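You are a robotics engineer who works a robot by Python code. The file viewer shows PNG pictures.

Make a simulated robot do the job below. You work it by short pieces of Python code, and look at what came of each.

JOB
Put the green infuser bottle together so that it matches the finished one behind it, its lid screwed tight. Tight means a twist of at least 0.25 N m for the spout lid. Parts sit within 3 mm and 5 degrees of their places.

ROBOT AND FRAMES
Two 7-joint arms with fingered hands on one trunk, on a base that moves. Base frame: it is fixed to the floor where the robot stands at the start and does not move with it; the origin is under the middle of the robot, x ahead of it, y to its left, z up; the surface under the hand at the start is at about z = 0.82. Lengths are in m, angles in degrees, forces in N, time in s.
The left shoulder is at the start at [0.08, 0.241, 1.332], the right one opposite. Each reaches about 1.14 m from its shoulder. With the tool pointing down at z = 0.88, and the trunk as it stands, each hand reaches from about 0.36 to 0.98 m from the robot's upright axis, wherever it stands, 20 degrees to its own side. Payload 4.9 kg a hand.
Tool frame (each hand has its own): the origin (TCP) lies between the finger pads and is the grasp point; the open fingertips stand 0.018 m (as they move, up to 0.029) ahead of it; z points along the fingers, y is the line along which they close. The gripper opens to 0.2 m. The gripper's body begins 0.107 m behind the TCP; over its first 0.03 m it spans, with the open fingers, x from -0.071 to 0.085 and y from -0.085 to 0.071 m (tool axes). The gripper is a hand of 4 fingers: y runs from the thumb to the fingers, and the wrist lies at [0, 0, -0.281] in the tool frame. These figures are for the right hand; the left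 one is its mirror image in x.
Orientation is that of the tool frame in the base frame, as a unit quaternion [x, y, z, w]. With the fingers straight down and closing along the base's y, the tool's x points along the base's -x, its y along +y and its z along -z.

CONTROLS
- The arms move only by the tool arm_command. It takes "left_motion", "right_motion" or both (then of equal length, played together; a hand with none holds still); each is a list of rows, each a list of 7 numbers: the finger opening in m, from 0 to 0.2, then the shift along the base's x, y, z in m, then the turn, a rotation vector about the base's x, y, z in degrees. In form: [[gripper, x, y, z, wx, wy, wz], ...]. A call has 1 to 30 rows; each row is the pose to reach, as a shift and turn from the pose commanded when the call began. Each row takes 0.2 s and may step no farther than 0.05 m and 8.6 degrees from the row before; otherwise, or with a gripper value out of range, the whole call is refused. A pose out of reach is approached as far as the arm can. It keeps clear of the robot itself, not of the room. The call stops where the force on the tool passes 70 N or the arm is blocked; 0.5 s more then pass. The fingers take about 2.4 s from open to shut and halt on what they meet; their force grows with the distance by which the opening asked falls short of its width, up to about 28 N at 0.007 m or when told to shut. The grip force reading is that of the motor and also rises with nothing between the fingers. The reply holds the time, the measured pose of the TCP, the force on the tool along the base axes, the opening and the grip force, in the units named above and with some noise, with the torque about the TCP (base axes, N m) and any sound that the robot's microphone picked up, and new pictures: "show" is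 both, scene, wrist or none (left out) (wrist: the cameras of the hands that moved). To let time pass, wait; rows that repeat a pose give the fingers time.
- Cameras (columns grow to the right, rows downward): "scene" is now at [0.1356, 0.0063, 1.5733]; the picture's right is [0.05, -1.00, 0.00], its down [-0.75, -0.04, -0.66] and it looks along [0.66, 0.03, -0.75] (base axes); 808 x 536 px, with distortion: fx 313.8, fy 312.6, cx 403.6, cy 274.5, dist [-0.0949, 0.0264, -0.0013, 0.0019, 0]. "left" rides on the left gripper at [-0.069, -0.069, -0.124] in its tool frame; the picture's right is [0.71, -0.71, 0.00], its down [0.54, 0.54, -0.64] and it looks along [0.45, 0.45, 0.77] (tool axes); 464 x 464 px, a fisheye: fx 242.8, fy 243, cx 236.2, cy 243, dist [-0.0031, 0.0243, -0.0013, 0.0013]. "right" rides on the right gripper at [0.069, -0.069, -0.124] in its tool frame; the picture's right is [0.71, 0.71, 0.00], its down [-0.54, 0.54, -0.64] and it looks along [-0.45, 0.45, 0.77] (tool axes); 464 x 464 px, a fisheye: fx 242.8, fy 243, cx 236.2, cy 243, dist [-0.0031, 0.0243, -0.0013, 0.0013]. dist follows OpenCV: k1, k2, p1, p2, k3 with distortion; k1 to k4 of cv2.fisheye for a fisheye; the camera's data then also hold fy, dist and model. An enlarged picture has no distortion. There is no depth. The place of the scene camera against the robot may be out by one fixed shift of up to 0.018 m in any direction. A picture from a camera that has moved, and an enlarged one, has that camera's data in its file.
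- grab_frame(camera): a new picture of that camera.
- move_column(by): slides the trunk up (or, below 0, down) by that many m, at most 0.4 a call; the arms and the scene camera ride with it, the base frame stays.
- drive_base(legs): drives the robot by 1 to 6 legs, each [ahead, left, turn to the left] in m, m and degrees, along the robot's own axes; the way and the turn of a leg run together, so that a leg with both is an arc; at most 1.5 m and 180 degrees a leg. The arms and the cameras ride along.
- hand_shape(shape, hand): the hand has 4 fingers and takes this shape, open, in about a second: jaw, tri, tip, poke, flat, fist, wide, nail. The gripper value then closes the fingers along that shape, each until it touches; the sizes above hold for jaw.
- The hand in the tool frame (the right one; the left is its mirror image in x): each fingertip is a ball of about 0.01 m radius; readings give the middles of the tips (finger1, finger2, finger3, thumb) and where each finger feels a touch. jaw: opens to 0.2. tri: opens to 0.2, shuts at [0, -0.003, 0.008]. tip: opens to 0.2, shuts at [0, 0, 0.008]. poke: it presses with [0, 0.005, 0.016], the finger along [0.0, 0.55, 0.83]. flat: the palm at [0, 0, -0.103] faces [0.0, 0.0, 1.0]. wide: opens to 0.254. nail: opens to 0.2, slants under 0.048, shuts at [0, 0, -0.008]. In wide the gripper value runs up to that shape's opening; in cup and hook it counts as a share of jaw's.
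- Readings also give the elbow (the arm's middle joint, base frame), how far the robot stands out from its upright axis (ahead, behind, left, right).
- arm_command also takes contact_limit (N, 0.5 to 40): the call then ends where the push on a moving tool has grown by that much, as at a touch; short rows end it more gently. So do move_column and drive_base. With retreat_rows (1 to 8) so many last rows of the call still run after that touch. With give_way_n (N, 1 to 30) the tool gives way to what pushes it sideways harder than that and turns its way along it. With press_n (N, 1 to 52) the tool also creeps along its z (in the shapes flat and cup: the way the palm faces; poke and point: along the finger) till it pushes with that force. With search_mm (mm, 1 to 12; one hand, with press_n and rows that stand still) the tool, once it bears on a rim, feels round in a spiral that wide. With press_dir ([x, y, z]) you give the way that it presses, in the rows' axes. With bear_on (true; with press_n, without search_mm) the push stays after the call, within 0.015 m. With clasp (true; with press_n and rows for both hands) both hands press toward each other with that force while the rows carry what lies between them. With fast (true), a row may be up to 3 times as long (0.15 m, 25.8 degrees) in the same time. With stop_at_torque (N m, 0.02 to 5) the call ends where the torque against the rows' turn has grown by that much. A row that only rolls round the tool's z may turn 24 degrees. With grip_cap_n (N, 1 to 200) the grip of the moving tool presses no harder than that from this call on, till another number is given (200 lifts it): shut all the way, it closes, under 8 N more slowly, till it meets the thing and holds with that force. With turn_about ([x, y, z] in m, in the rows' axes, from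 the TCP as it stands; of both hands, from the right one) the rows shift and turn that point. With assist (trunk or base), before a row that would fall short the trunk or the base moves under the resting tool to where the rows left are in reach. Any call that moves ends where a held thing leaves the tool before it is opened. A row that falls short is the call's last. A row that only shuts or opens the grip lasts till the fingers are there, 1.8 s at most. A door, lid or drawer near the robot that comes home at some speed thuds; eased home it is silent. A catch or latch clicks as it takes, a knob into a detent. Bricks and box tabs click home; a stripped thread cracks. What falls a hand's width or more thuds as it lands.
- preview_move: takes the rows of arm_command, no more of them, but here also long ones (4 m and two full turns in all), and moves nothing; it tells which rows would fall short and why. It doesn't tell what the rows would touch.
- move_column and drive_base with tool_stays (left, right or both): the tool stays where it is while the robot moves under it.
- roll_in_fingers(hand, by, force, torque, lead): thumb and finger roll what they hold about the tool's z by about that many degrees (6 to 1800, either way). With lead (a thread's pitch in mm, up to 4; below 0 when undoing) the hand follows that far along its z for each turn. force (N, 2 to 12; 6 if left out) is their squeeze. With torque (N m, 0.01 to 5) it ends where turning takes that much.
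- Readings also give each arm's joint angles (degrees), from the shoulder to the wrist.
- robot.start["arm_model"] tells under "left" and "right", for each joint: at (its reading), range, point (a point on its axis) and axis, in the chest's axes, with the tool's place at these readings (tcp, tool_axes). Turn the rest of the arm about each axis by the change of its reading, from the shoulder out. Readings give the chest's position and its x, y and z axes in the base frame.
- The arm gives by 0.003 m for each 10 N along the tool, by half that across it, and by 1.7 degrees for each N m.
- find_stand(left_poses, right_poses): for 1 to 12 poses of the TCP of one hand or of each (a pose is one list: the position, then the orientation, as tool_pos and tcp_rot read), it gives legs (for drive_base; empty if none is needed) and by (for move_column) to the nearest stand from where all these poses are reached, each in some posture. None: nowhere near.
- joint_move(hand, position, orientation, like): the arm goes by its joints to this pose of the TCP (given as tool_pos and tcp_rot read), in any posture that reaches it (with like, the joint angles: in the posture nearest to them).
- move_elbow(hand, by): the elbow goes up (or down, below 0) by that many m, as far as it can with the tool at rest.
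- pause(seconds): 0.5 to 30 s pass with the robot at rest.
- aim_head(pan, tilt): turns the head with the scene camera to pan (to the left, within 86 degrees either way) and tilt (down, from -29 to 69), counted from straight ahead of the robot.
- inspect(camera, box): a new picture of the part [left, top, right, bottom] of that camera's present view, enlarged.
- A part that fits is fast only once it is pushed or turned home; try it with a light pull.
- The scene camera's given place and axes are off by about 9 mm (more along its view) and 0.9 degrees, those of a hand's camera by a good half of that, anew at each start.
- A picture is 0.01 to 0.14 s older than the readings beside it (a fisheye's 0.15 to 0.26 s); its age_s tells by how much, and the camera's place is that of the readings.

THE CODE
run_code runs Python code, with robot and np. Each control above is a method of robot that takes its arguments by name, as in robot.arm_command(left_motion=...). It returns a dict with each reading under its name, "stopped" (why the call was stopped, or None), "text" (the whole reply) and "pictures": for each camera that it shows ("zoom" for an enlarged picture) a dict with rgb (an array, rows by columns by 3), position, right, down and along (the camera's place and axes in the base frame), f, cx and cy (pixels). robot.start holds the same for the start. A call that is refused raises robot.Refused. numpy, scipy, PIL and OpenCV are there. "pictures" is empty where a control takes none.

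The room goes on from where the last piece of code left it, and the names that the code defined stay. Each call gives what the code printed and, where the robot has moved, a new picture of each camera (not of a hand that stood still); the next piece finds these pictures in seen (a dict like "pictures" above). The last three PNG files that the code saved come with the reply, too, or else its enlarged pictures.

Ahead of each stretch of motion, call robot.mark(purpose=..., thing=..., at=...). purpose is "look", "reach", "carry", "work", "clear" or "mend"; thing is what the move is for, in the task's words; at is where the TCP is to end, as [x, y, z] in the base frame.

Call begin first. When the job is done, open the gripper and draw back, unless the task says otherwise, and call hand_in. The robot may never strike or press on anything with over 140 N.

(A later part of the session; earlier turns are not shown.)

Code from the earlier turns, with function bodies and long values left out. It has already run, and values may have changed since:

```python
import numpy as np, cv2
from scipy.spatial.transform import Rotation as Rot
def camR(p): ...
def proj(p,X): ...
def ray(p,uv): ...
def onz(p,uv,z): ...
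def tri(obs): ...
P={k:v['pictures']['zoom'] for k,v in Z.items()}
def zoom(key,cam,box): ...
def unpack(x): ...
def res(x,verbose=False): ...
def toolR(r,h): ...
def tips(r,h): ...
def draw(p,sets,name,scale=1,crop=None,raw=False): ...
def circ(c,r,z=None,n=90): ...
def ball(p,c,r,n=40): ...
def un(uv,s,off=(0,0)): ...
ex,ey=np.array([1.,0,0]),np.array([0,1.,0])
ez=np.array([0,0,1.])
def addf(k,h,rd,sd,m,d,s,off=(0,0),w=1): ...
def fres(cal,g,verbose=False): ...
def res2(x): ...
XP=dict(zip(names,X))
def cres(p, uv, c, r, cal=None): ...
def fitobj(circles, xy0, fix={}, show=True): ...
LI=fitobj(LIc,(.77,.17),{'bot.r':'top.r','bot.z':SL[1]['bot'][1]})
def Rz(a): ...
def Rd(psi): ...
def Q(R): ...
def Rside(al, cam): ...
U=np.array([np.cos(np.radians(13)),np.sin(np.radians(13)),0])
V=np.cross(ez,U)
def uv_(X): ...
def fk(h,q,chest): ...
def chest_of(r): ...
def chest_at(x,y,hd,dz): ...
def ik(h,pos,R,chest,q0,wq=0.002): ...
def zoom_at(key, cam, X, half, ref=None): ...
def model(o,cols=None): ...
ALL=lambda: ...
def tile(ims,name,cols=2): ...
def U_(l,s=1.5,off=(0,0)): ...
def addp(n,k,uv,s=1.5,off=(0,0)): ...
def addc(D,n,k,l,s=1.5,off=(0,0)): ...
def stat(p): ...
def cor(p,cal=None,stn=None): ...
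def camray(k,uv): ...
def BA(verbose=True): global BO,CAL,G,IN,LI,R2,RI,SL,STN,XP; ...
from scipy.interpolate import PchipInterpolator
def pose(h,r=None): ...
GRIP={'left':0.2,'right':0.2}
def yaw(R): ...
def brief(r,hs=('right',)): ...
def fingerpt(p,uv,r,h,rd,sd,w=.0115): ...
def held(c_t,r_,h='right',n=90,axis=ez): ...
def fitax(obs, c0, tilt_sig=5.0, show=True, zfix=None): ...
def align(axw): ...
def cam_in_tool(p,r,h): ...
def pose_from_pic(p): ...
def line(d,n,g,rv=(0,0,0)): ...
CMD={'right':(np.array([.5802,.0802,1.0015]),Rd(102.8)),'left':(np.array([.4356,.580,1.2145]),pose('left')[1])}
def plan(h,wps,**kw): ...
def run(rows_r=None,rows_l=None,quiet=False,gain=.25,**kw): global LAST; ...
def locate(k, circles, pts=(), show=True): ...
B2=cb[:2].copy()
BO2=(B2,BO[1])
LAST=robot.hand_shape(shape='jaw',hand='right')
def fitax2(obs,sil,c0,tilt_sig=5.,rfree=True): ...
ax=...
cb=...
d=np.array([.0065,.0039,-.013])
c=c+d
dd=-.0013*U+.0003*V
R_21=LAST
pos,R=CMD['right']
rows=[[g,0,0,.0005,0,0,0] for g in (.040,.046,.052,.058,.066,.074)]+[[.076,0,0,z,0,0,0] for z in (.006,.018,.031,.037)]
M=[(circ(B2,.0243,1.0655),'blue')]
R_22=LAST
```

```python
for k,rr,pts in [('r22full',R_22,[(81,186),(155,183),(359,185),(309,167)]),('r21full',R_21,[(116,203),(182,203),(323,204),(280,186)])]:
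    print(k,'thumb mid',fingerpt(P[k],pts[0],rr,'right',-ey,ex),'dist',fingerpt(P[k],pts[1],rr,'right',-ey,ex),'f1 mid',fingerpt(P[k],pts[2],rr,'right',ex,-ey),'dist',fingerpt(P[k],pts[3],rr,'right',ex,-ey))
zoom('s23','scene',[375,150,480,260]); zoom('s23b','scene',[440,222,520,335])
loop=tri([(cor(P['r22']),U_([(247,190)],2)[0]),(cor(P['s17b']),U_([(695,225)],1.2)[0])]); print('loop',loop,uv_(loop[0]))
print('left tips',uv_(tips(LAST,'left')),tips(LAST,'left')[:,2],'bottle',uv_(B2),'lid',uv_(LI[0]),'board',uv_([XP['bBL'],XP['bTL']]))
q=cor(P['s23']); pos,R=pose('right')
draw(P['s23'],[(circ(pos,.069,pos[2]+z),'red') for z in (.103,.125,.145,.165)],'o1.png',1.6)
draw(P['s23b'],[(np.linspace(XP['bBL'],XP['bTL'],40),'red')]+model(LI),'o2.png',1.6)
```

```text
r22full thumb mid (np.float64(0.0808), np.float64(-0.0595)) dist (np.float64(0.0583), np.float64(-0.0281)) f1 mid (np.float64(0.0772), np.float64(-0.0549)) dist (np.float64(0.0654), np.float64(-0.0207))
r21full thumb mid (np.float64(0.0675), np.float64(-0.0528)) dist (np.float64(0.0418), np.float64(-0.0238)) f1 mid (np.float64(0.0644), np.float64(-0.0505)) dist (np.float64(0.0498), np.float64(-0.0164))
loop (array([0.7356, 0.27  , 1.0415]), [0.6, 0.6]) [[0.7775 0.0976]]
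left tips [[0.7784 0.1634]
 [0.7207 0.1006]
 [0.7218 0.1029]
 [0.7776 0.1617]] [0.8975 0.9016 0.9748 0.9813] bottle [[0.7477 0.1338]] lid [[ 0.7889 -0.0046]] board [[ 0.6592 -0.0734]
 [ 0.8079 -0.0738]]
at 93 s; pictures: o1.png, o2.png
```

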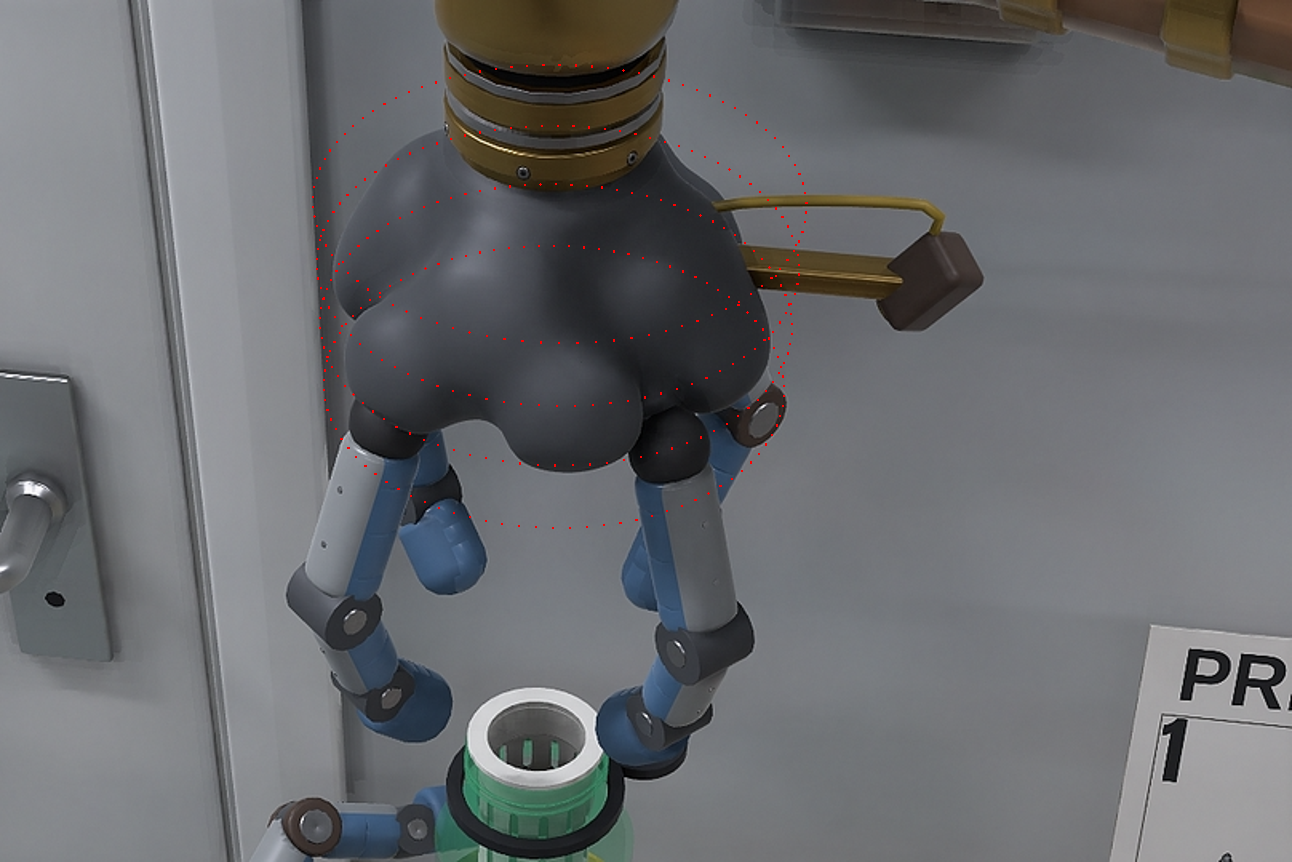

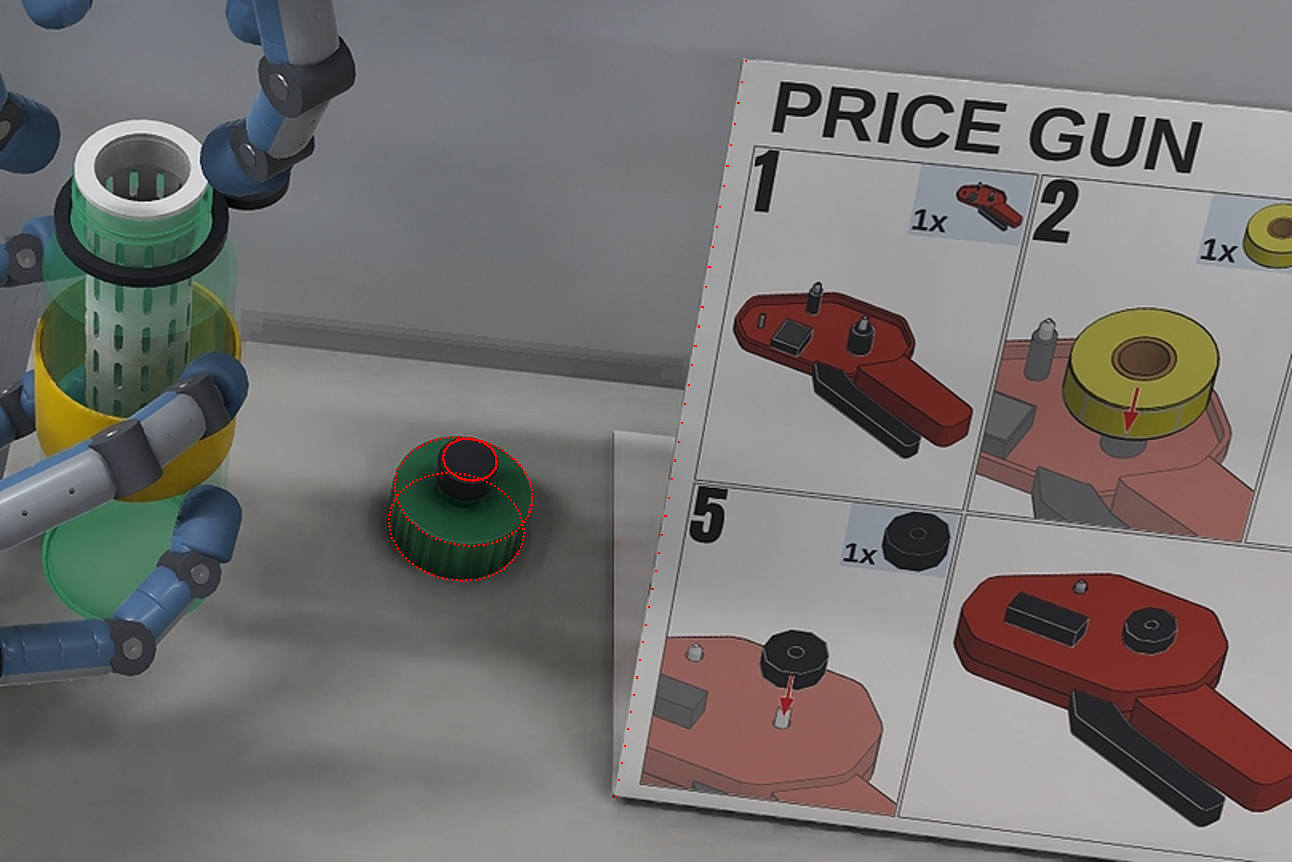

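```python
def hand_spheres(g):
    it=lambda a: np.interp(g,[.036,.078,.109,.2],a); S_=[]
    for rd,th in [(ex,0),(ey,0),(-ex,0),(-ey,1)]:
        if th: J=[(.058,-.125),(it([.0675,.0808,.0887,.093]),it([-.053,-.0595,-.064,-.063])),(it([.042,.058,.0715,.107]),it([-.024,-.028,-.029,-.024])),(g/2+.009,.008)]
        else: J=[(.058,-.125),(it([.0644,.0772,.0846,.0935]),it([-.0505,-.055,-.058,-.063])),(it([.05,.0654,.078,.107]),it([-.016,-.021,-.02,-.024])),(g/2+.009,.008)]
        for a,b in zip(J[:-1],J[1:]):
            for t in np.linspace(0,1,7): S_.append([*(rd*(a[0]+t*(b[0]-a[0]))+ez*(a[1]+t*(b[1]-a[1]))),.012 if b is not J[3] else .0105])
        for j in (1,2): S_.append([*(rd*J[j][0]+ez*J[j][1]),.0155 if j==1 else .014])
    for a in np.linspace(0,2*np.pi,36,endpoint=False):
        for z,r_ in [(-.113,.057),(-.125,.057),(-.138,.056),(-.155,.047)]: S_.append([r_*np.cos(a),r_*np.sin(a),z,.01])
    for z in np.linspace(-.17,-.281,8): S_.append([0,0,z,.036 if z>-.26 else .045])
    for t in np.linspace(.6,1,4): S_.append([.069*t,-.069*t,-.124,.02 if t==1 else .01])
    return np.array(S_)
pl,Rl=pose('left'); Ls=hand_spheres(.102); Ls[:,0]*=-1; Ls[:,:3]=Ls[:,:3]@Rl.T+pl
LP=loop[0]
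def cyl(X,c,r_,z0,z1):
    dr=np.linalg.norm(X[:,:2]-c[:2],axis=1)-r_; dz=np.maximum(z0-X[:,2],X[:,2]-z1)
    return np.where((dr<0)&(dz<0),np.maximum(dr,dz),np.hypot(np.maximum(dr,0),np.maximum(dz,0)))
b0=XP['bBL']; bs=XP['bTL']-b0; bl=np.linalg.norm(bs); bs=bs/bl; bn=np.cross(-V,bs); bn*=np.sign(bn@U)
def clear(pos,R,g,lid=True,held_lid=False):
    H=hand_spheres(g)
    if held_lid: H=np.vstack([H]+[[[.02*np.cos(a),.02*np.sin(a),.018,.01]] for a in np.linspace(0,6.28,12)])
    X=H[:,:3]@R.T+pos; rr=H[:,3]; Y=X-b0
    a=Y@bs; b=Y@bn; c=Y@V
    D={'sign':np.sqrt(np.maximum(np.maximum(-a,a-bl),0)**2+np.maximum(np.maximum(-b,b-.006),0)**2+np.maximum(c,0)**2)-rr,
       'wall':.900-X@U-rr,'body':np.minimum(np.minimum(cyl(X,B2,.0365,.82,1.02),cyl(X,B2,.04,.917,.97)),np.minimum(cyl(X,B2,.032,1.02,1.042),cyl(X,B2,.025,1.04,1.066)))-rr,
       'loop':cyl(X,LP,.0165,1.037,1.042)-rr,'left':(np.linalg.norm(X[:,None]-Ls[None,:,:3],axis=2)-Ls[None,:,3]).min(1)-rr}
    if lid: D['lid']=np.minimum(cyl(X,LI[0],.0298,.82,.8505),cyl(X,LI[0],.013,.85,.873))-rr+.003
    return {k:float(v.min()) for k,v in D.items()}
LC=np.r_[LI[0],0]
for psi in (-32,-38,-44,-50):
    out=[]
    for z,g in [(1.06,.05),(1.03,.05),(1.0,.05),(.975,.05),(.95,.05),(.925,.05),(.9,.06),(.88,.072),(.865,.076),(.85,.076)]:
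        best=max(((min(clear(LC+du*U+dv*V+z*ez,Rd(psi),g).values())-.05*np.hypot(du,dv),du,dv) for du in np.arange(-.012,.0121,.004) for dv in np.arange(-.004,.0161,.002)))
        out.append('%.3f:%.0f(%.0f,%.0f)'%(z,best[0]*1000,best[1]*1000,best[2]*1000))
    print(psi,' '.join(out),'| centred',{k:round(v*1000) for k,v in clear(LC+.849*ez,Rd(psi),.076).items()})
```

```text
-32 1.060:35(8,14) 1.030:29(12,6) 1.000:28(-12,16) 0.975:22(-12,16) 0.950:15(0,14) 0.925:11(12,10) 0.900:11(12,10) 0.880:13(0,16) 0.865:6(0,8) 0.850:7(0,2) | centred {'sign': 6, 'wall': 41, 'body': 32, 'loop': 41, 'left': 26, 'lid': 10}
-38 1.060:31(8,16) 1.030:22(12,8) 1.000:22(-12,16) 0.975:20(-12,14) 0.950:15(0,14) 0.925:11(12,10) 0.900:12(12,10) 0.880:13(4,10) 0.865:7(0,4) 0.850:8(0,2) | centred {'sign': 7, 'wall': 36, 'body': 26, 'loop': 41, 'left': 23, 'lid': 10}
-44 1.060:25(8,16) 1.030:16(12,8) 1.000:16(-12,16) 0.975:17(-12,12) 0.950:15(-12,12) 0.925:11(12,10) 0.900:12(12,10) 0.880:12(8,8) 0.865:8(0,2) 0.850:10(0,0) | centred {'sign': 10, 'wall': 31, 'body': 21, 'loop': 41, 'left': 22, 'lid': 10}
-50 1.060:21(12,16) 1.030:10(12,12) 1.000:9(-12,16) 0.975:12(-12,12) 0.950:13(-12,10) 0.925:11(8,10) 0.900:12(12,8) 0.880:11(12,4) 0.865:9(0,2) 0.850:9(0,0) | centred {'sign': 10, 'wall': 27, 'body': 18, 'loop': 41, 'left': 23, 'lid': 10}
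at 93 s; pictures: none, as the robot has not moved
```

```python
PSL=-40; RLd=Rd(PSL)
def LPt(du,dv,z): return LC+du*U+dv*V+z*ez
def check(rows,base,**kw):
    out=[]
    for row in rows:
        D=clear(base[0]+row[1:4],Rot.from_rotvec(np.radians(row[4:7])).as_matrix()@base[1],max(row[0],.058 if kw.get('held_lid') else 0),**kw); k=min(D,key=D.get); out.append('%s %.0f'%(k,D[k]*1000))
    print(out)
robot.mark(purpose='reach',thing='spout lid',at=[float(LC[0]),float(LC[1]),.847])
rows=plan('right',[(LPt(-.025,.085,1.125),Rd(15),.06),(LPt(-.004,.024,1.11),Rd(-32),.05),(LPt(0,.014,1.06),RLd,.05),(LPt(0,.014,.985),RLd,.05)],step=.03)
check(rows,CMD['right']); print(robot.preview_move(right_motion=rows)['text'])
r=run(rows)
zoom('r24','right',[175,95,295,215]); zoom('s24','scene',[400,195,510,300])
draw(P['r24'],model(LI),'o1.png',2.5)
pos,R=pose('right'); H=hand_spheres(.05); 
draw(P['s24'],[(np.linspace(XP['bBL'],XP['bTL'],40),'red'),(circ(LP,.0163),'red'),(circ(pos,.066,pos[2]+.12),'yellow')]+model(LI)+[(ball(P['s24'],t,.01),'yellow') for t in tips(LAST,'right')],'o2.png',1.6)
```

```text
['body 35', 'body 35', 'body 36', 'body 38', 'body 39', 'body 40', 'body 40', 'body 41', 'body 44', 'wall 45', 'wall 45', 'wall 46', 'wall 49', 'wall 47', 'sign 28', 'sign 19', 'loop 19', 'loop 13', 'loop 13']
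every row is in reach
right fingertips at the last pose, as now bent (base frame): [[0.73, 0.218, 0.977], [0.797, 0.224, 0.976], [0.803, 0.156, 0.976], [0.736, 0.15, 0.977]]
  reading - expected (mm) [-0.7 -0.2 -1.2]
t 97.3 stopped: None
  right pos [0.7658 0.1864 0.9838] yaw -40.0 z-axis [-0.006  0.002 -1.   ] F [-1.0, -0.8, -0.6] T [0.0, -0.01, 0.01] w 0.0488 gf 0.0
   tips [[0.0346, -0.0004, 0.0083], [0.0005, 0.0349, 0.0074], [-0.0339, -0.0003, 0.0082], [0.0005, -0.0345, 0.0098]] q [30.4, 78.1, -94.4, 81.5, 79.0, -83.9, 21.0] elbow [0.5873, -0.1941, 1.3191]
   ["right joints allow a turn about the tool's z of: [170.0, -190.0]", 'left_touch: [[-0.0565, 0.002, 0.007], [-0.0012, 0.053, 0.0072], [0.0496, -0.0005, 0.0066], [0.0033, -0.0559, 0.0085]]']
at 97 s; pictures: scene, right, o1.png, o2.png
```

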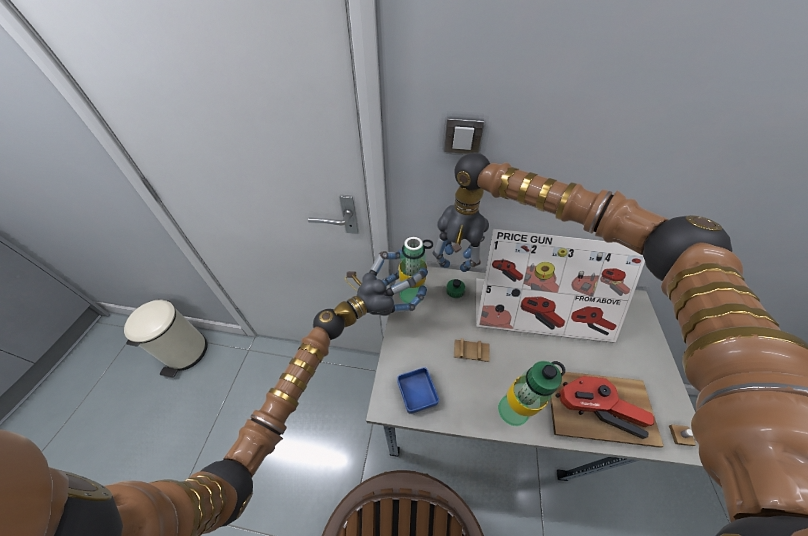

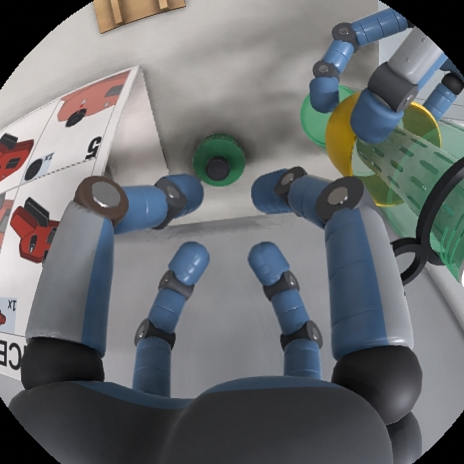

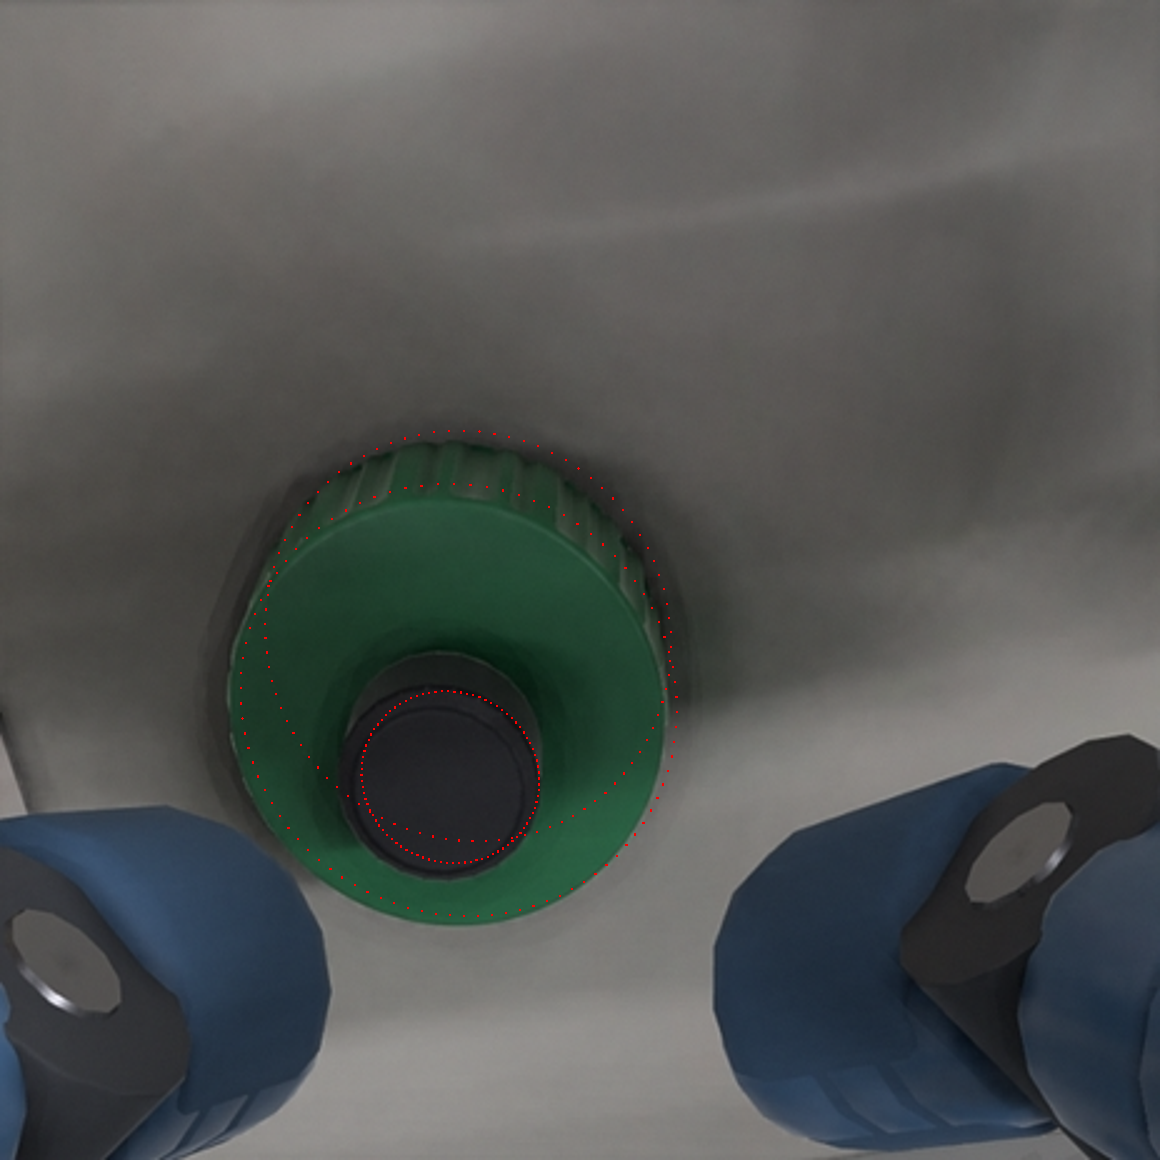

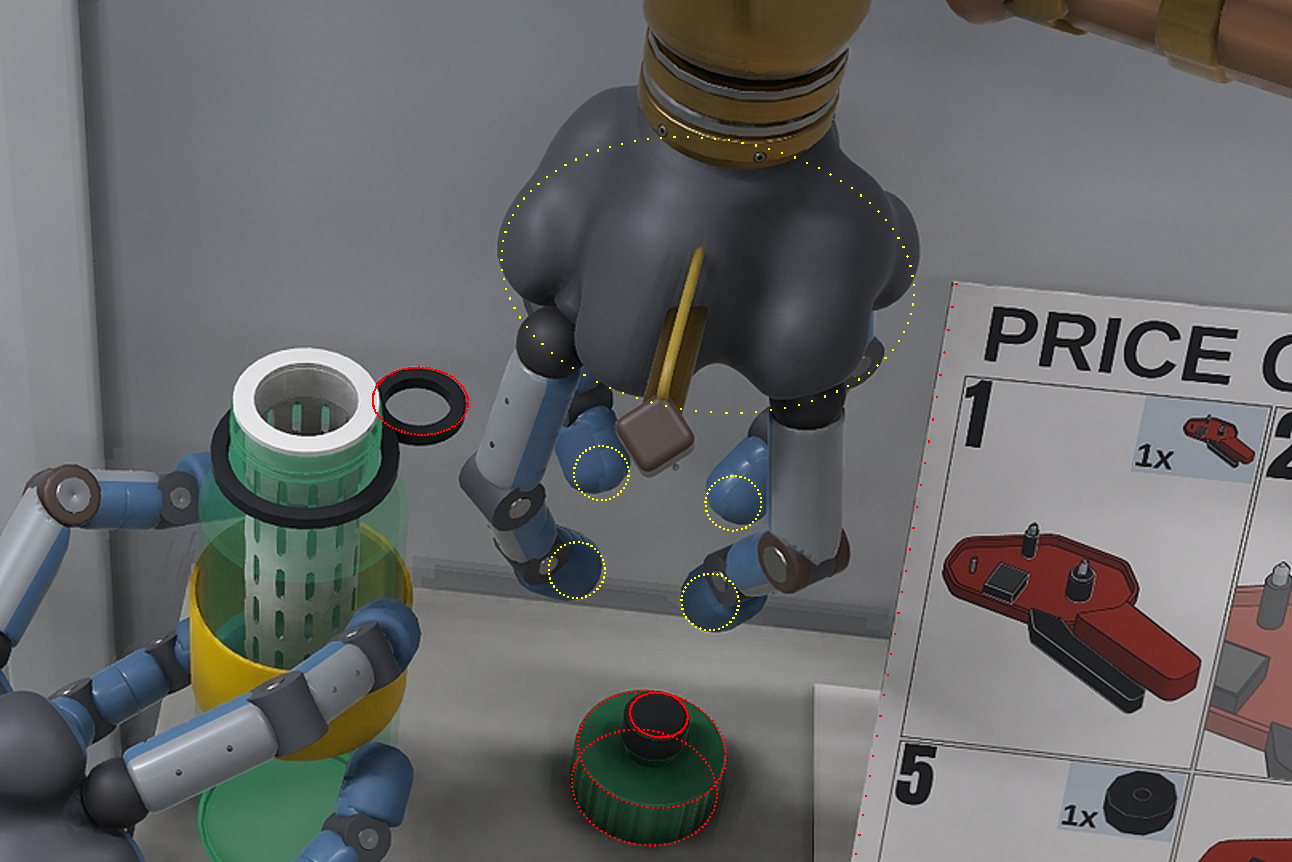

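```python
t=locate('r24',[(U_([(229,700),(667,715),(440,499),(460,924)],2.5),np.r_[LI[0],.8505],.0294),(U_([(450,441)],2.5),np.r_[LI[0],.825],.0294)])
est=.45*t+.25*CMD['right'][0]+.3*pose('right')[0]; print(est,CMD['right'][0]); CMD['right']=(est,CMD['right'][1])
rows=plan('right',[(LPt(0,.013,.95),RLd,.05),(LPt(.007,.010,.925),RLd,.052),(LPt(.009,.009,.90),RLd,.066),(LPt(.004,.006,.88),RLd,.076),(LPt(0,.002,.865),RLd,.076),(LPt(0,.0005,.8465),RLd,.076)],step=.008)
check(rows,CMD['right'])
r=run(rows,contact_limit=4)
zoom('r25','right',[150,130,310,300]); zoom('s25','scene',[400,215,510,320])
draw(P['r25'],model(LI),'o1.png',2.5); draw(P['s25'],[],'o2.png',1.6)
```

```text
shift mm [-1.3856  1.3465 -0.4462] tcp [0.765  0.1866 0.984 ] rms 0.7617434698321243
[0.7656 0.1865 0.9841] [0.7663 0.1866 0.9847]
['loop 14', 'loop 15', 'sign 17', 'sign 16', 'sign 15', 'loop 13', 'loop 10', 'loop 10', 'loop 11', 'loop 12', 'loop 13', 'sign 13', 'sign 13', 'sign 12', 'sign 10', 'sign 8', 'sign 7', 'sign 8', 'sign 9', 'lid 9']
  reading - expected (mm) [ 0.1 -0.3  0.2]
t 103.5 stopped: None
  right pos [0.7697 0.1732 0.8467] yaw -40.0 z-axis [-0.006  0.002 -1.   ] F [-0.4, -0.1, -0.2] T [-0.03, 0.03, -0.02] w 0.0751 gf 0.1
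   tips [[0.048, -0.0004, 0.0083], [-0.0001, 0.0478, 0.0081], [-0.0475, 0.0005, 0.0076], [0.0002, -0.0488, 0.0081]] q [28.7, 69.2, -99.6, 72.0, 72.7, -74.9, 16.0] elbow [0.5723, -0.1759, 1.2484]
   ["right joints allow a turn about the tool's z of: [180.0, -190.0]", 'left_touch: [[-0.0565, 0.0003, 0.0067], [-0.001, 0.0533, 0.0071], [0.0497, 0.0002, 0.0056], [0.0034, -0.0555, 0.0079]]']
at 104 s; pictures: scene, right, o1.png, o2.png
```

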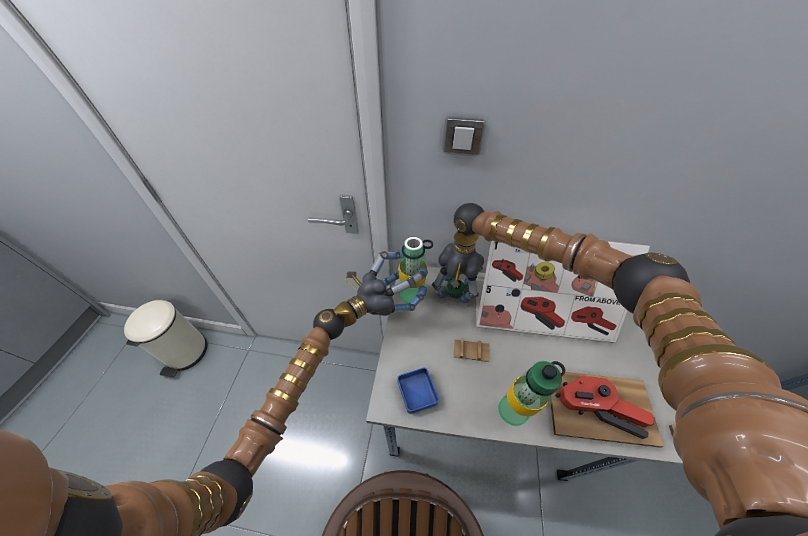

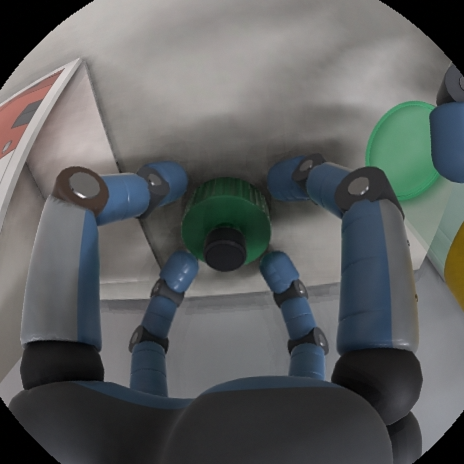

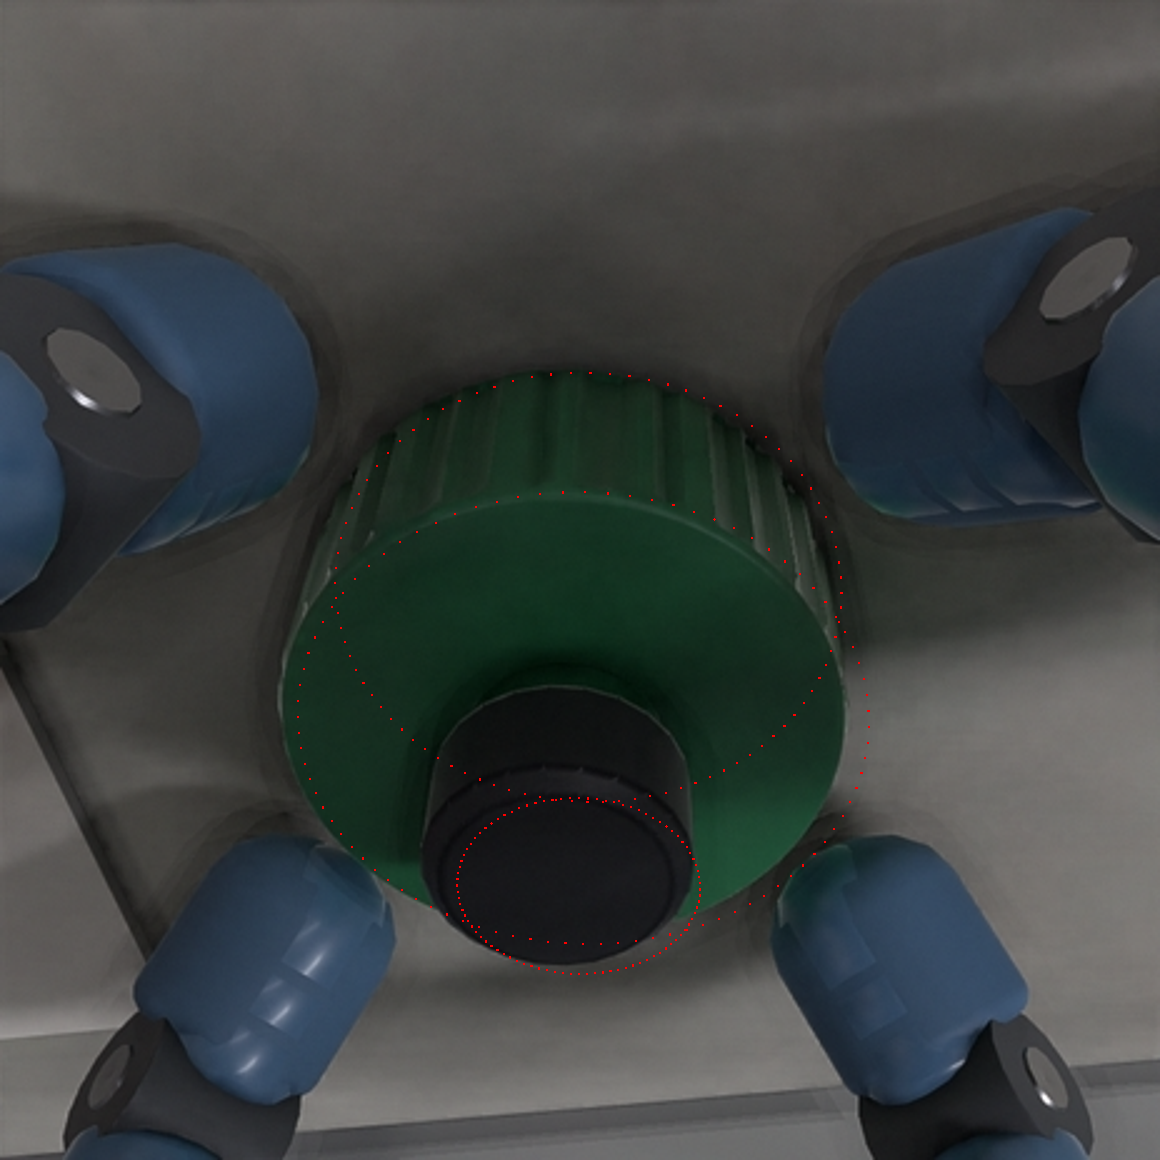

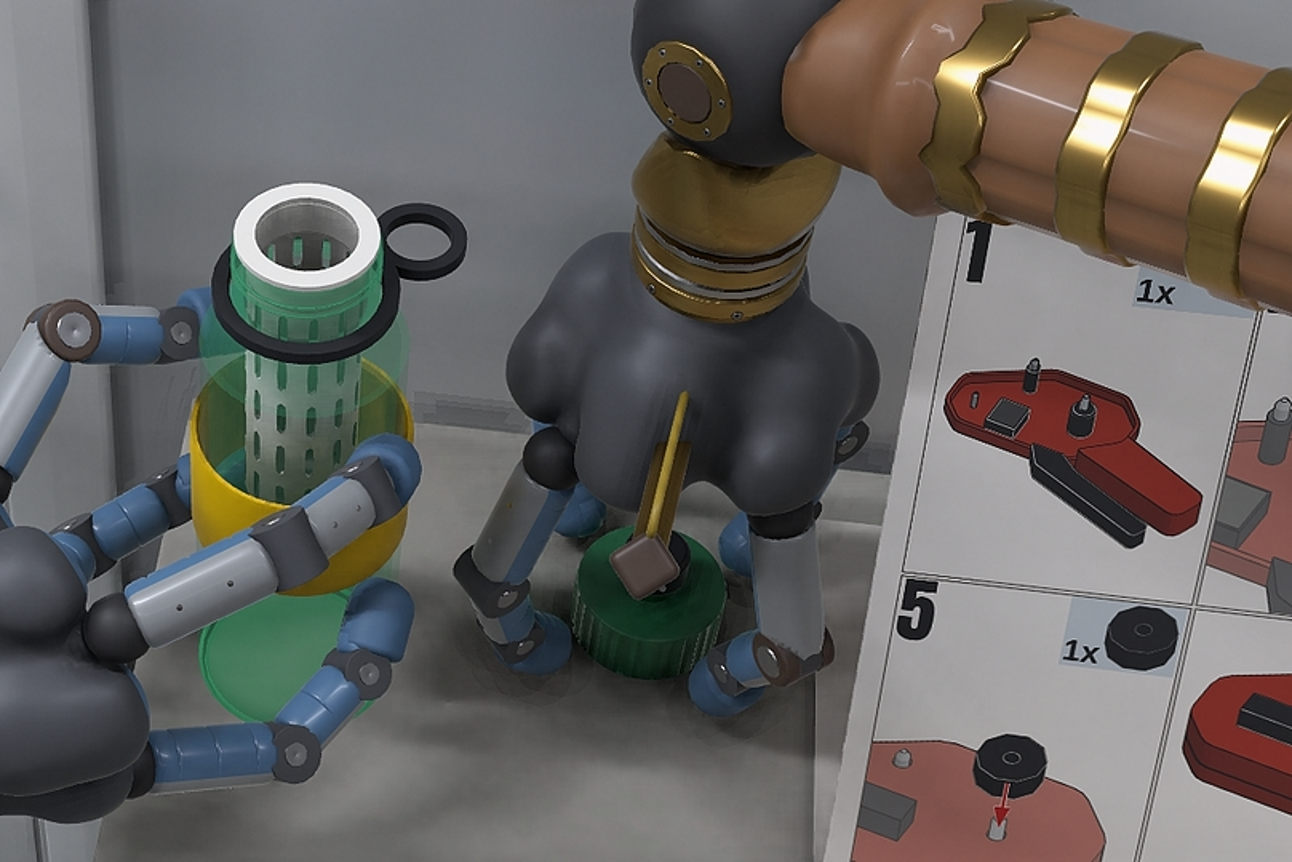

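```python
r=run([[0.0,0,0,0,0,0,0]]*2,grip_cap_n=26)
print(r.get('right_mean force'))
zoom('r26','right',[150,130,310,300]); draw(P['r26'],model(LI),'o1.png',2.5)
```

```text
reading - expected (mm) [ 0.2 -0.2  0.2]
t 105.0 stopped: None
  right pos [0.7698 0.1732 0.8468] yaw -40.0 z-axis [-0.006  0.002 -1.   ] F [-0.2, -1.2, 0.4] T [0.02, 0.01, -0.02] w 0.0526 gf 26.2
   tips [[0.0339, 0.0003, 0.0069], [-0.0003, 0.0357, 0.0086], [-0.0363, 0.0012, 0.0078], [-0.0001, -0.0352, 0.0083]] q [28.7, 69.2, -99.6, 72.0, 72.7, -74.9, 16.1] elbow [0.5704, -0.1756, 1.25]
   ["right joints allow a turn about the tool's z of: [180.0, -190.0]", 'left_touch: [[-0.057, 0.0009, 0.007], [-0.0012, 0.0527, 0.0069], [0.0496, -0.0009, 0.006], [0.003, -0.0549, 0.0075]]', 'right_touch: [[0.0281, 0.0001, 0.0067], [0.0004, 0.0297, 0.0081], [-0.03, 0.0003, 0.0079], [-0.0012, -0.0281, 0.0078]]']
[0.0, -0.14, 0.13]
at 105 s; pictures: scene, right, o1.png
```

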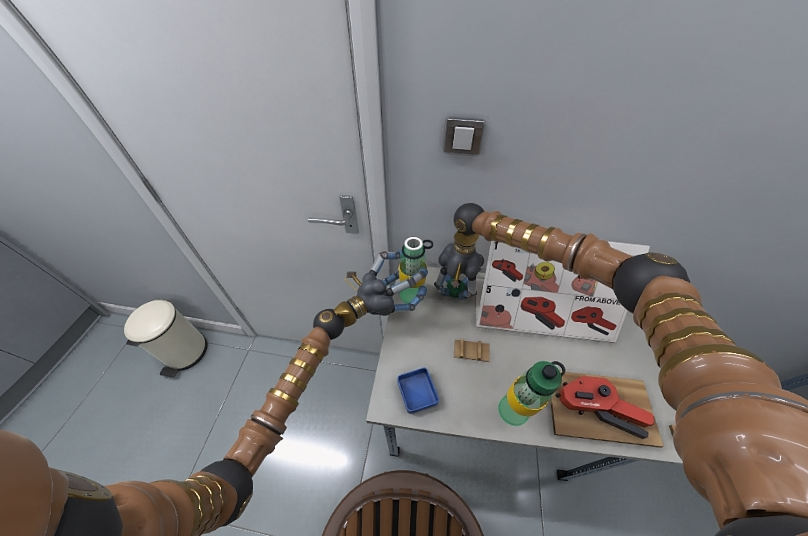

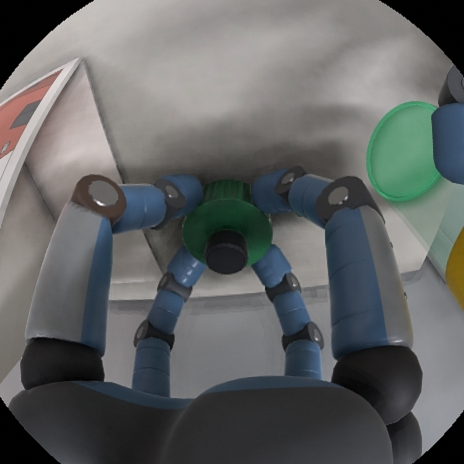

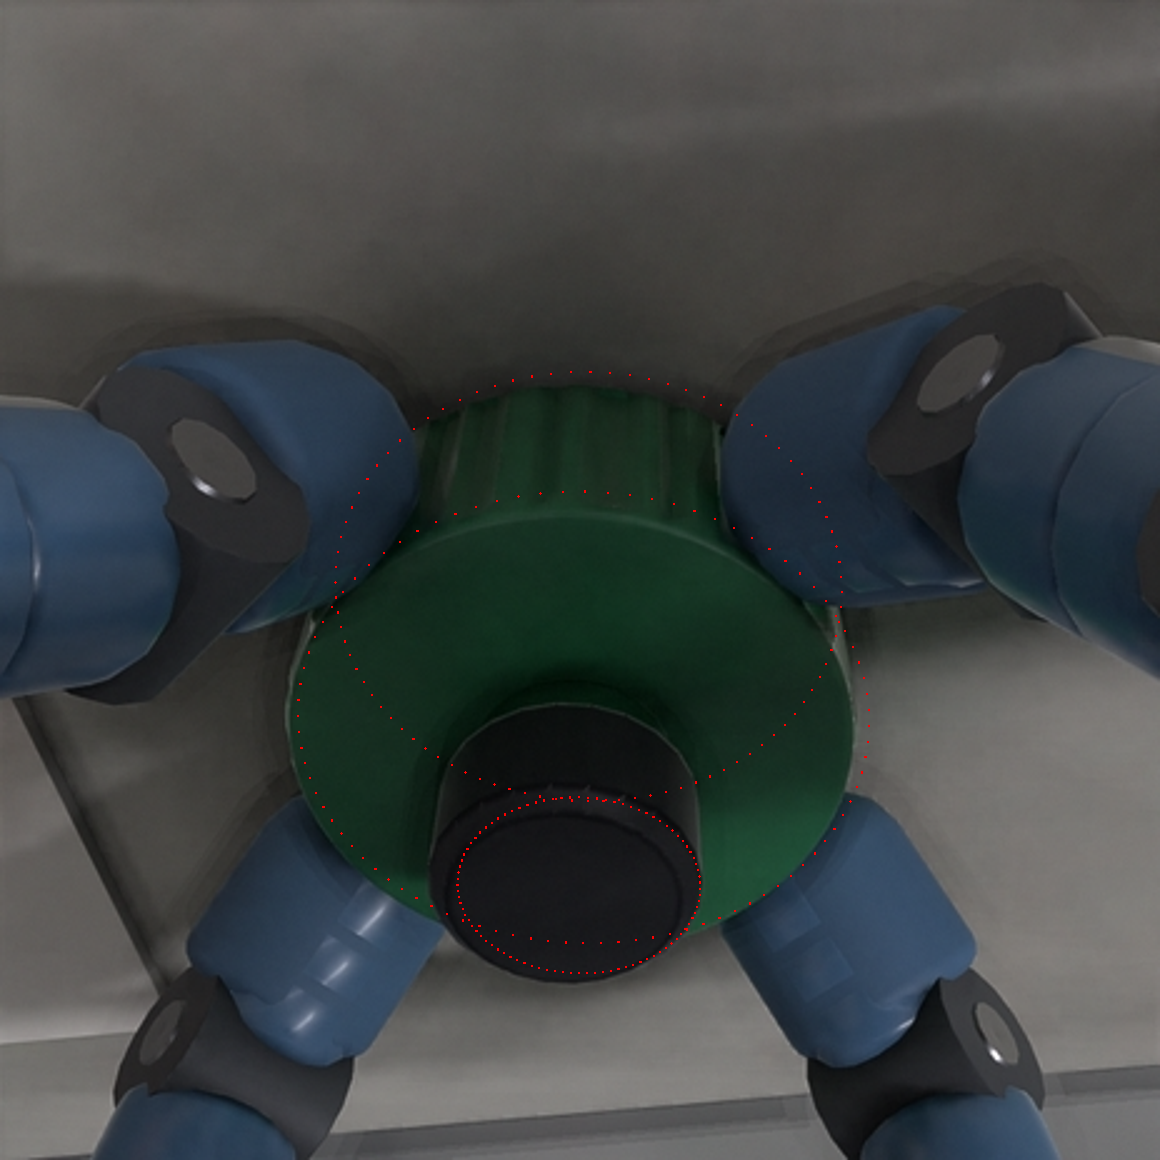

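```python
pos,R=CMD['right']; lid_t=np.array([-.001,.0008,0])
B2=np.array([.6992,.2989])
robot.mark(purpose='carry',thing='spout lid',at=[float(B2[0]),float(B2[1]),1.075])
PS0=150; Rt=Rd(PS0); tgt=np.r_[B2,1.100]-Rt@lid_t
rows1=plan('right',[(LPt(.002,.004,.868),R,0),(LPt(.008,.009,.90),R,0),(LPt(.007,.010,.925),R,0),(LPt(0,.012,.955),R,0),(LPt(0,.012,1.0),R,0),(LPt(-.002,.014,1.07),R,0)],step=.02)
check(rows1,CMD['right'],lid=False,held_lid=True)
wp2=[(LPt(-.008,.028,1.112),Rd(-15),0),(LPt(-.026,.085,1.122),Rd(55),0),(tgt+[0,0,.016],Rd(125),0),(tgt,Rt,0)]
allw=[(LPt(.002,.004,.868),R,0),(LPt(.008,.009,.90),R,0),(LPt(.007,.010,.925),R,0),(LPt(0,.012,.955),R,0),(LPt(0,.012,1.0),R,0),(LPt(-.002,.014,1.07),R,0)]+wp2
# rows that keep the tool upright and only roll about its axis
def plan_roll(h,wps,step,astep):
    p0,Ra=CMD[h]; Ps=[p0]+[np.array(w[0],float) for w in wps]; A=[0]+[w[1] for w in wps]; Gs=[GRIP[h]]+[w[2] for w in wps]; s=[0]
    for i in range(1,len(Ps)): s.append(s[-1]+max(np.linalg.norm(Ps[i]-Ps[i-1])/step,abs(A[i]-A[i-1])/astep,.3))
    N=int(np.ceil(s[-1]))+2; w=np.ones(N); w[[0,-1]]=.35; w[[1,-2]]=.75; t=np.minimum(np.cumsum(w)/w.sum()*s[-1],s[-1])
    PP=PchipInterpolator(s,np.array(Ps))(t); AA=PchipInterpolator(s,A)(t); GG=np.interp(t,s,Gs)
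    return [[float(g),*map(float,p-p0),0.,0.,float(a)] for g,p,a in zip(GG,PP,AA)]
y0=yaw(R)
rows=plan_roll('right',[(w[0],(yaw(w[1])-y0+20)%360-20,0) for w in allw],.022,15)
print(len(rows),[round(x[6]) for x in rows]); check(rows,CMD['right'],lid=False,held_lid=True)
print(robot.preview_move(right_motion=rows)['text'])
```

```text
['sign 10', 'sign 11', 'sign 12', 'sign 13', 'loop 11', 'loop 12', 'sign 14', 'loop 15', 'loop 14', 'loop 20', 'sign 15', 'sign 19', 'sign 23', 'sign 23']
26 [0, 0, 0, 0, 0, 0, 0, 0, 0, 0, 0, 2, 15, 29, 43, 58, 73, 87, 102, 116, 131, 145, 160, 174, 185, 190]
['sign 10', 'sign 11', 'sign 12', 'loop 12', 'loop 10', 'sign 14', 'sign 16', 'loop 14', 'sign 19', 'sign 15', 'sign 22', 'sign 28', 'wall 45', 'wall 40', 'wall 38', 'wall 41', 'body 38', 'body 32', 'body 28', 'body 27', 'body 26', 'body 25', 'body 23', 'body 18', 'body 10', 'body 6']
every row is in reach
right fingertips at the last pose, as now bent (base frame): [[0.731, 0.283, 1.093], [0.683, 0.268, 1.092], [0.67, 0.317, 1.092], [0.719, 0.33, 1.092]]
at 105 s; pictures: scene
```

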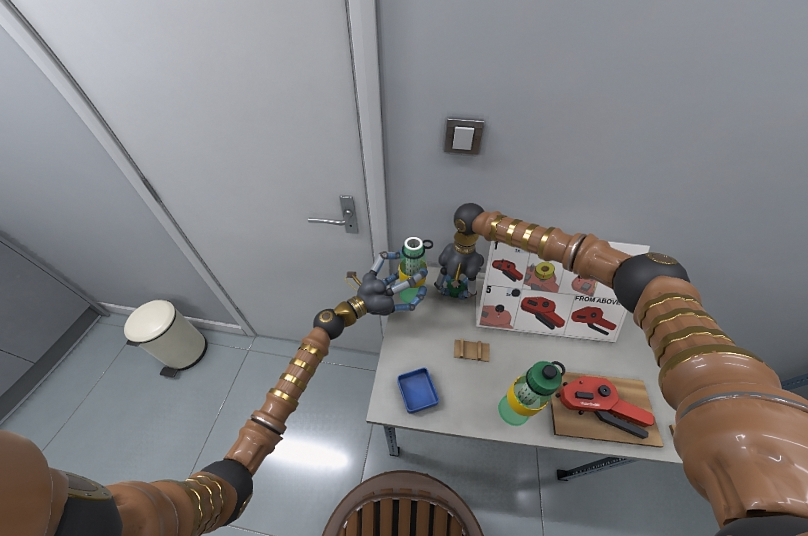

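```python
try:
    r=run(rows)
except robot.Refused as e:
    print('refused',e); GRIP['right']=0.0
    rows=plan_roll('right',[(w[0],(yaw(w[1])-y0+20)%360-20,0) for w in allw],.022,7)
    a=rows[:20]; b=[[x[0]]+[x[i]-a[-1][i] for i in range(1,7)] for x in rows[20:]]
    r=run(a,gain=0); r=run(b)
zoom('r27','right',[160,135,300,290]); zoom_at('s27','scene',np.r_[B2,1.07],.06)
pos,R=pose('right'); lc=pos+R@lid_t+[0,0,.004]
M=[(circ(B2,.032,1.0415),'red'),(circ(B2,.0243,1.0655),'red'),(circ(lc,.0294),'blue'),(circ(lc-[0,0,.0255],.0294),'blue')]
draw(P['r27'],M,'o1.png',2.5); draw(P['s27'],M,'o2.png',1.5)
```

```text
refused row 13 steps farther than a row can; nothing moved
Traceback (most recent call last):
  File "code57", line 8, in <module>
    r=run(a,gain=0); r=run(b)
  File "code29", line 10, in run
    LAST=robot.arm_command(**a,**kw); hs=[]
Refused: row 14 steps farther than a row can; nothing moved
at 105 s; pictures: scene
```

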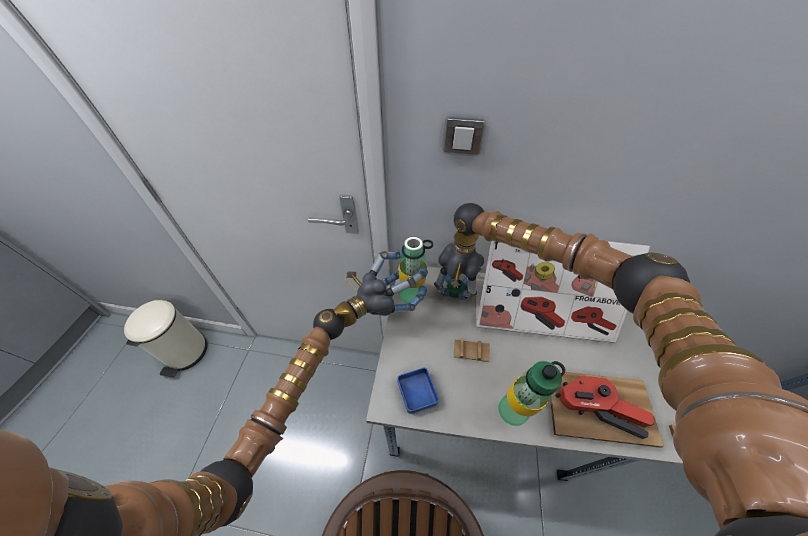

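```python
GRIP['right']=0.0
r=run(rows1,gain=.15)
p0,Ra=CMD['right']; N=26; w=np.ones(N); w[[0,-1]]=.4; w[[1,-2]]=.8; tt=np.cumsum(w)/w.sum(); tot=PS0-yaw(Ra)
fp=PchipInterpolator([0,.13,.5,.85,1],np.array([p0]+[x[0] for x in wp2]))
rows=[[0.0,*map(float,fp(min(t,1))-p0),0.,0.,float(tot*t)] for t in tt]
print(np.diff([0]+[x[6] for x in rows]).max()); check(rows,CMD['right'],lid=False,held_lid=True)
r=run(rows)
zoom('r27','right',[160,135,300,290]); zoom_at('s27','scene',np.r_[B2,1.07],.06)
pos,R=pose('right'); lc=pos+R@lid_t+[0,0,.004]
M=[(circ(B2,.032,1.0415),'red'),(circ(B2,.0243,1.0655),'red'),(circ(lc,.0294),'blue'),(circ(lc-[0,0,.0255],.0294),'blue')]
draw(P['r27'],M,'o1.png',2.5); draw(P['s27'],M,'o2.png',1.5)
```

```text
reading - expected (mm) [ 0.5  0.  -0.1]
t 108.3 stopped: None
  right pos [0.7651 0.1862 1.0699] yaw -40.0 z-axis [-0.006  0.002 -1.   ] F [0.1, -1.3, -0.9] T [0.03, -0.01, -0.01] w 0.0524 gf 26.1
   tips [[0.0339, 0.0003, 0.0069], [-0.0017, 0.0363, 0.0081], [-0.0365, 0.0002, 0.0075], [-0.0001, -0.0352, 0.0083]] q [31.1, 83.8, -89.9, 84.7, 83.9, -89.3, 22.4] elbow [0.5974, -0.1959, 1.3628]
   ["right joints allow a turn about the tool's z of: [150.0, -190.0]", 'left_touch: [[-0.0572, 0.0014, 0.0072], [-0.0002, 0.0526, 0.0068], [0.0502, -0.0003, 0.0061], [0.0035, -0.0559, 0.0079]]', 'right_touch: [[0.0288, -0.0001, 0.0072], [-0.0001, 0.0296, 0.0073], [-0.0309, -0.0002, 0.0083], [-0.001, -0.0277, 0.0083]]']
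7.78667588833963
['sign 28', 'sign 40', 'wall 44', 'wall 41', 'wall 39', 'wall 38', 'wall 39', 'wall 41', 'body 40', 'body 38', 'body 35', 'body 32', 'body 30', 'body 28', 'body 28', 'body 27', 'body 27', 'body 26', 'body 25', 'body 24', 'body 23', 'body 21', 'body 18', 'body 13', 'body 8', 'body 6']
  reading - expected (mm) [ 1.4 -0.7  0.8]
t 113.9 stopped: None
  right pos [0.7019 0.2984 1.1008] yaw 150.2 z-axis [ 0.004  0.001 -1.   ] F [0.4, 0.9, 0.0] T [-0.04, 0.0, -0.02] w 0.0523 gf 25.9
   tips [[0.0339, 0.0003, 0.0069], [-0.0017, 0.0363, 0.0081], [-0.0365, 0.0002, 0.0075], [-0.0001, -0.0352, 0.0083]] q [19.6, 87.1, -90.3, 83.3, 86.7, -89.1, -157.6] elbow [0.6035, -0.1074, 1.3902]
   ["right joints allow a turn about the tool's z of: [330.0, -10.0]", 'left_touch: [[-0.0575, 0.0007, 0.0063], [-0.0009, 0.0531, 0.0069], [0.05, -0.0002, 0.0065], [0.0028, -0.0553, 0.0088]]', 'right_touch: [[0.0276, 0.0004, 0.0069], [0.0009, 0.0305, 0.008], [-0.0301, 0.0003, 0.0077], [-0.0014, -0.029, 0.0079]]']
at 114 s; pictures: scene, right, o1.png, o2.png
```

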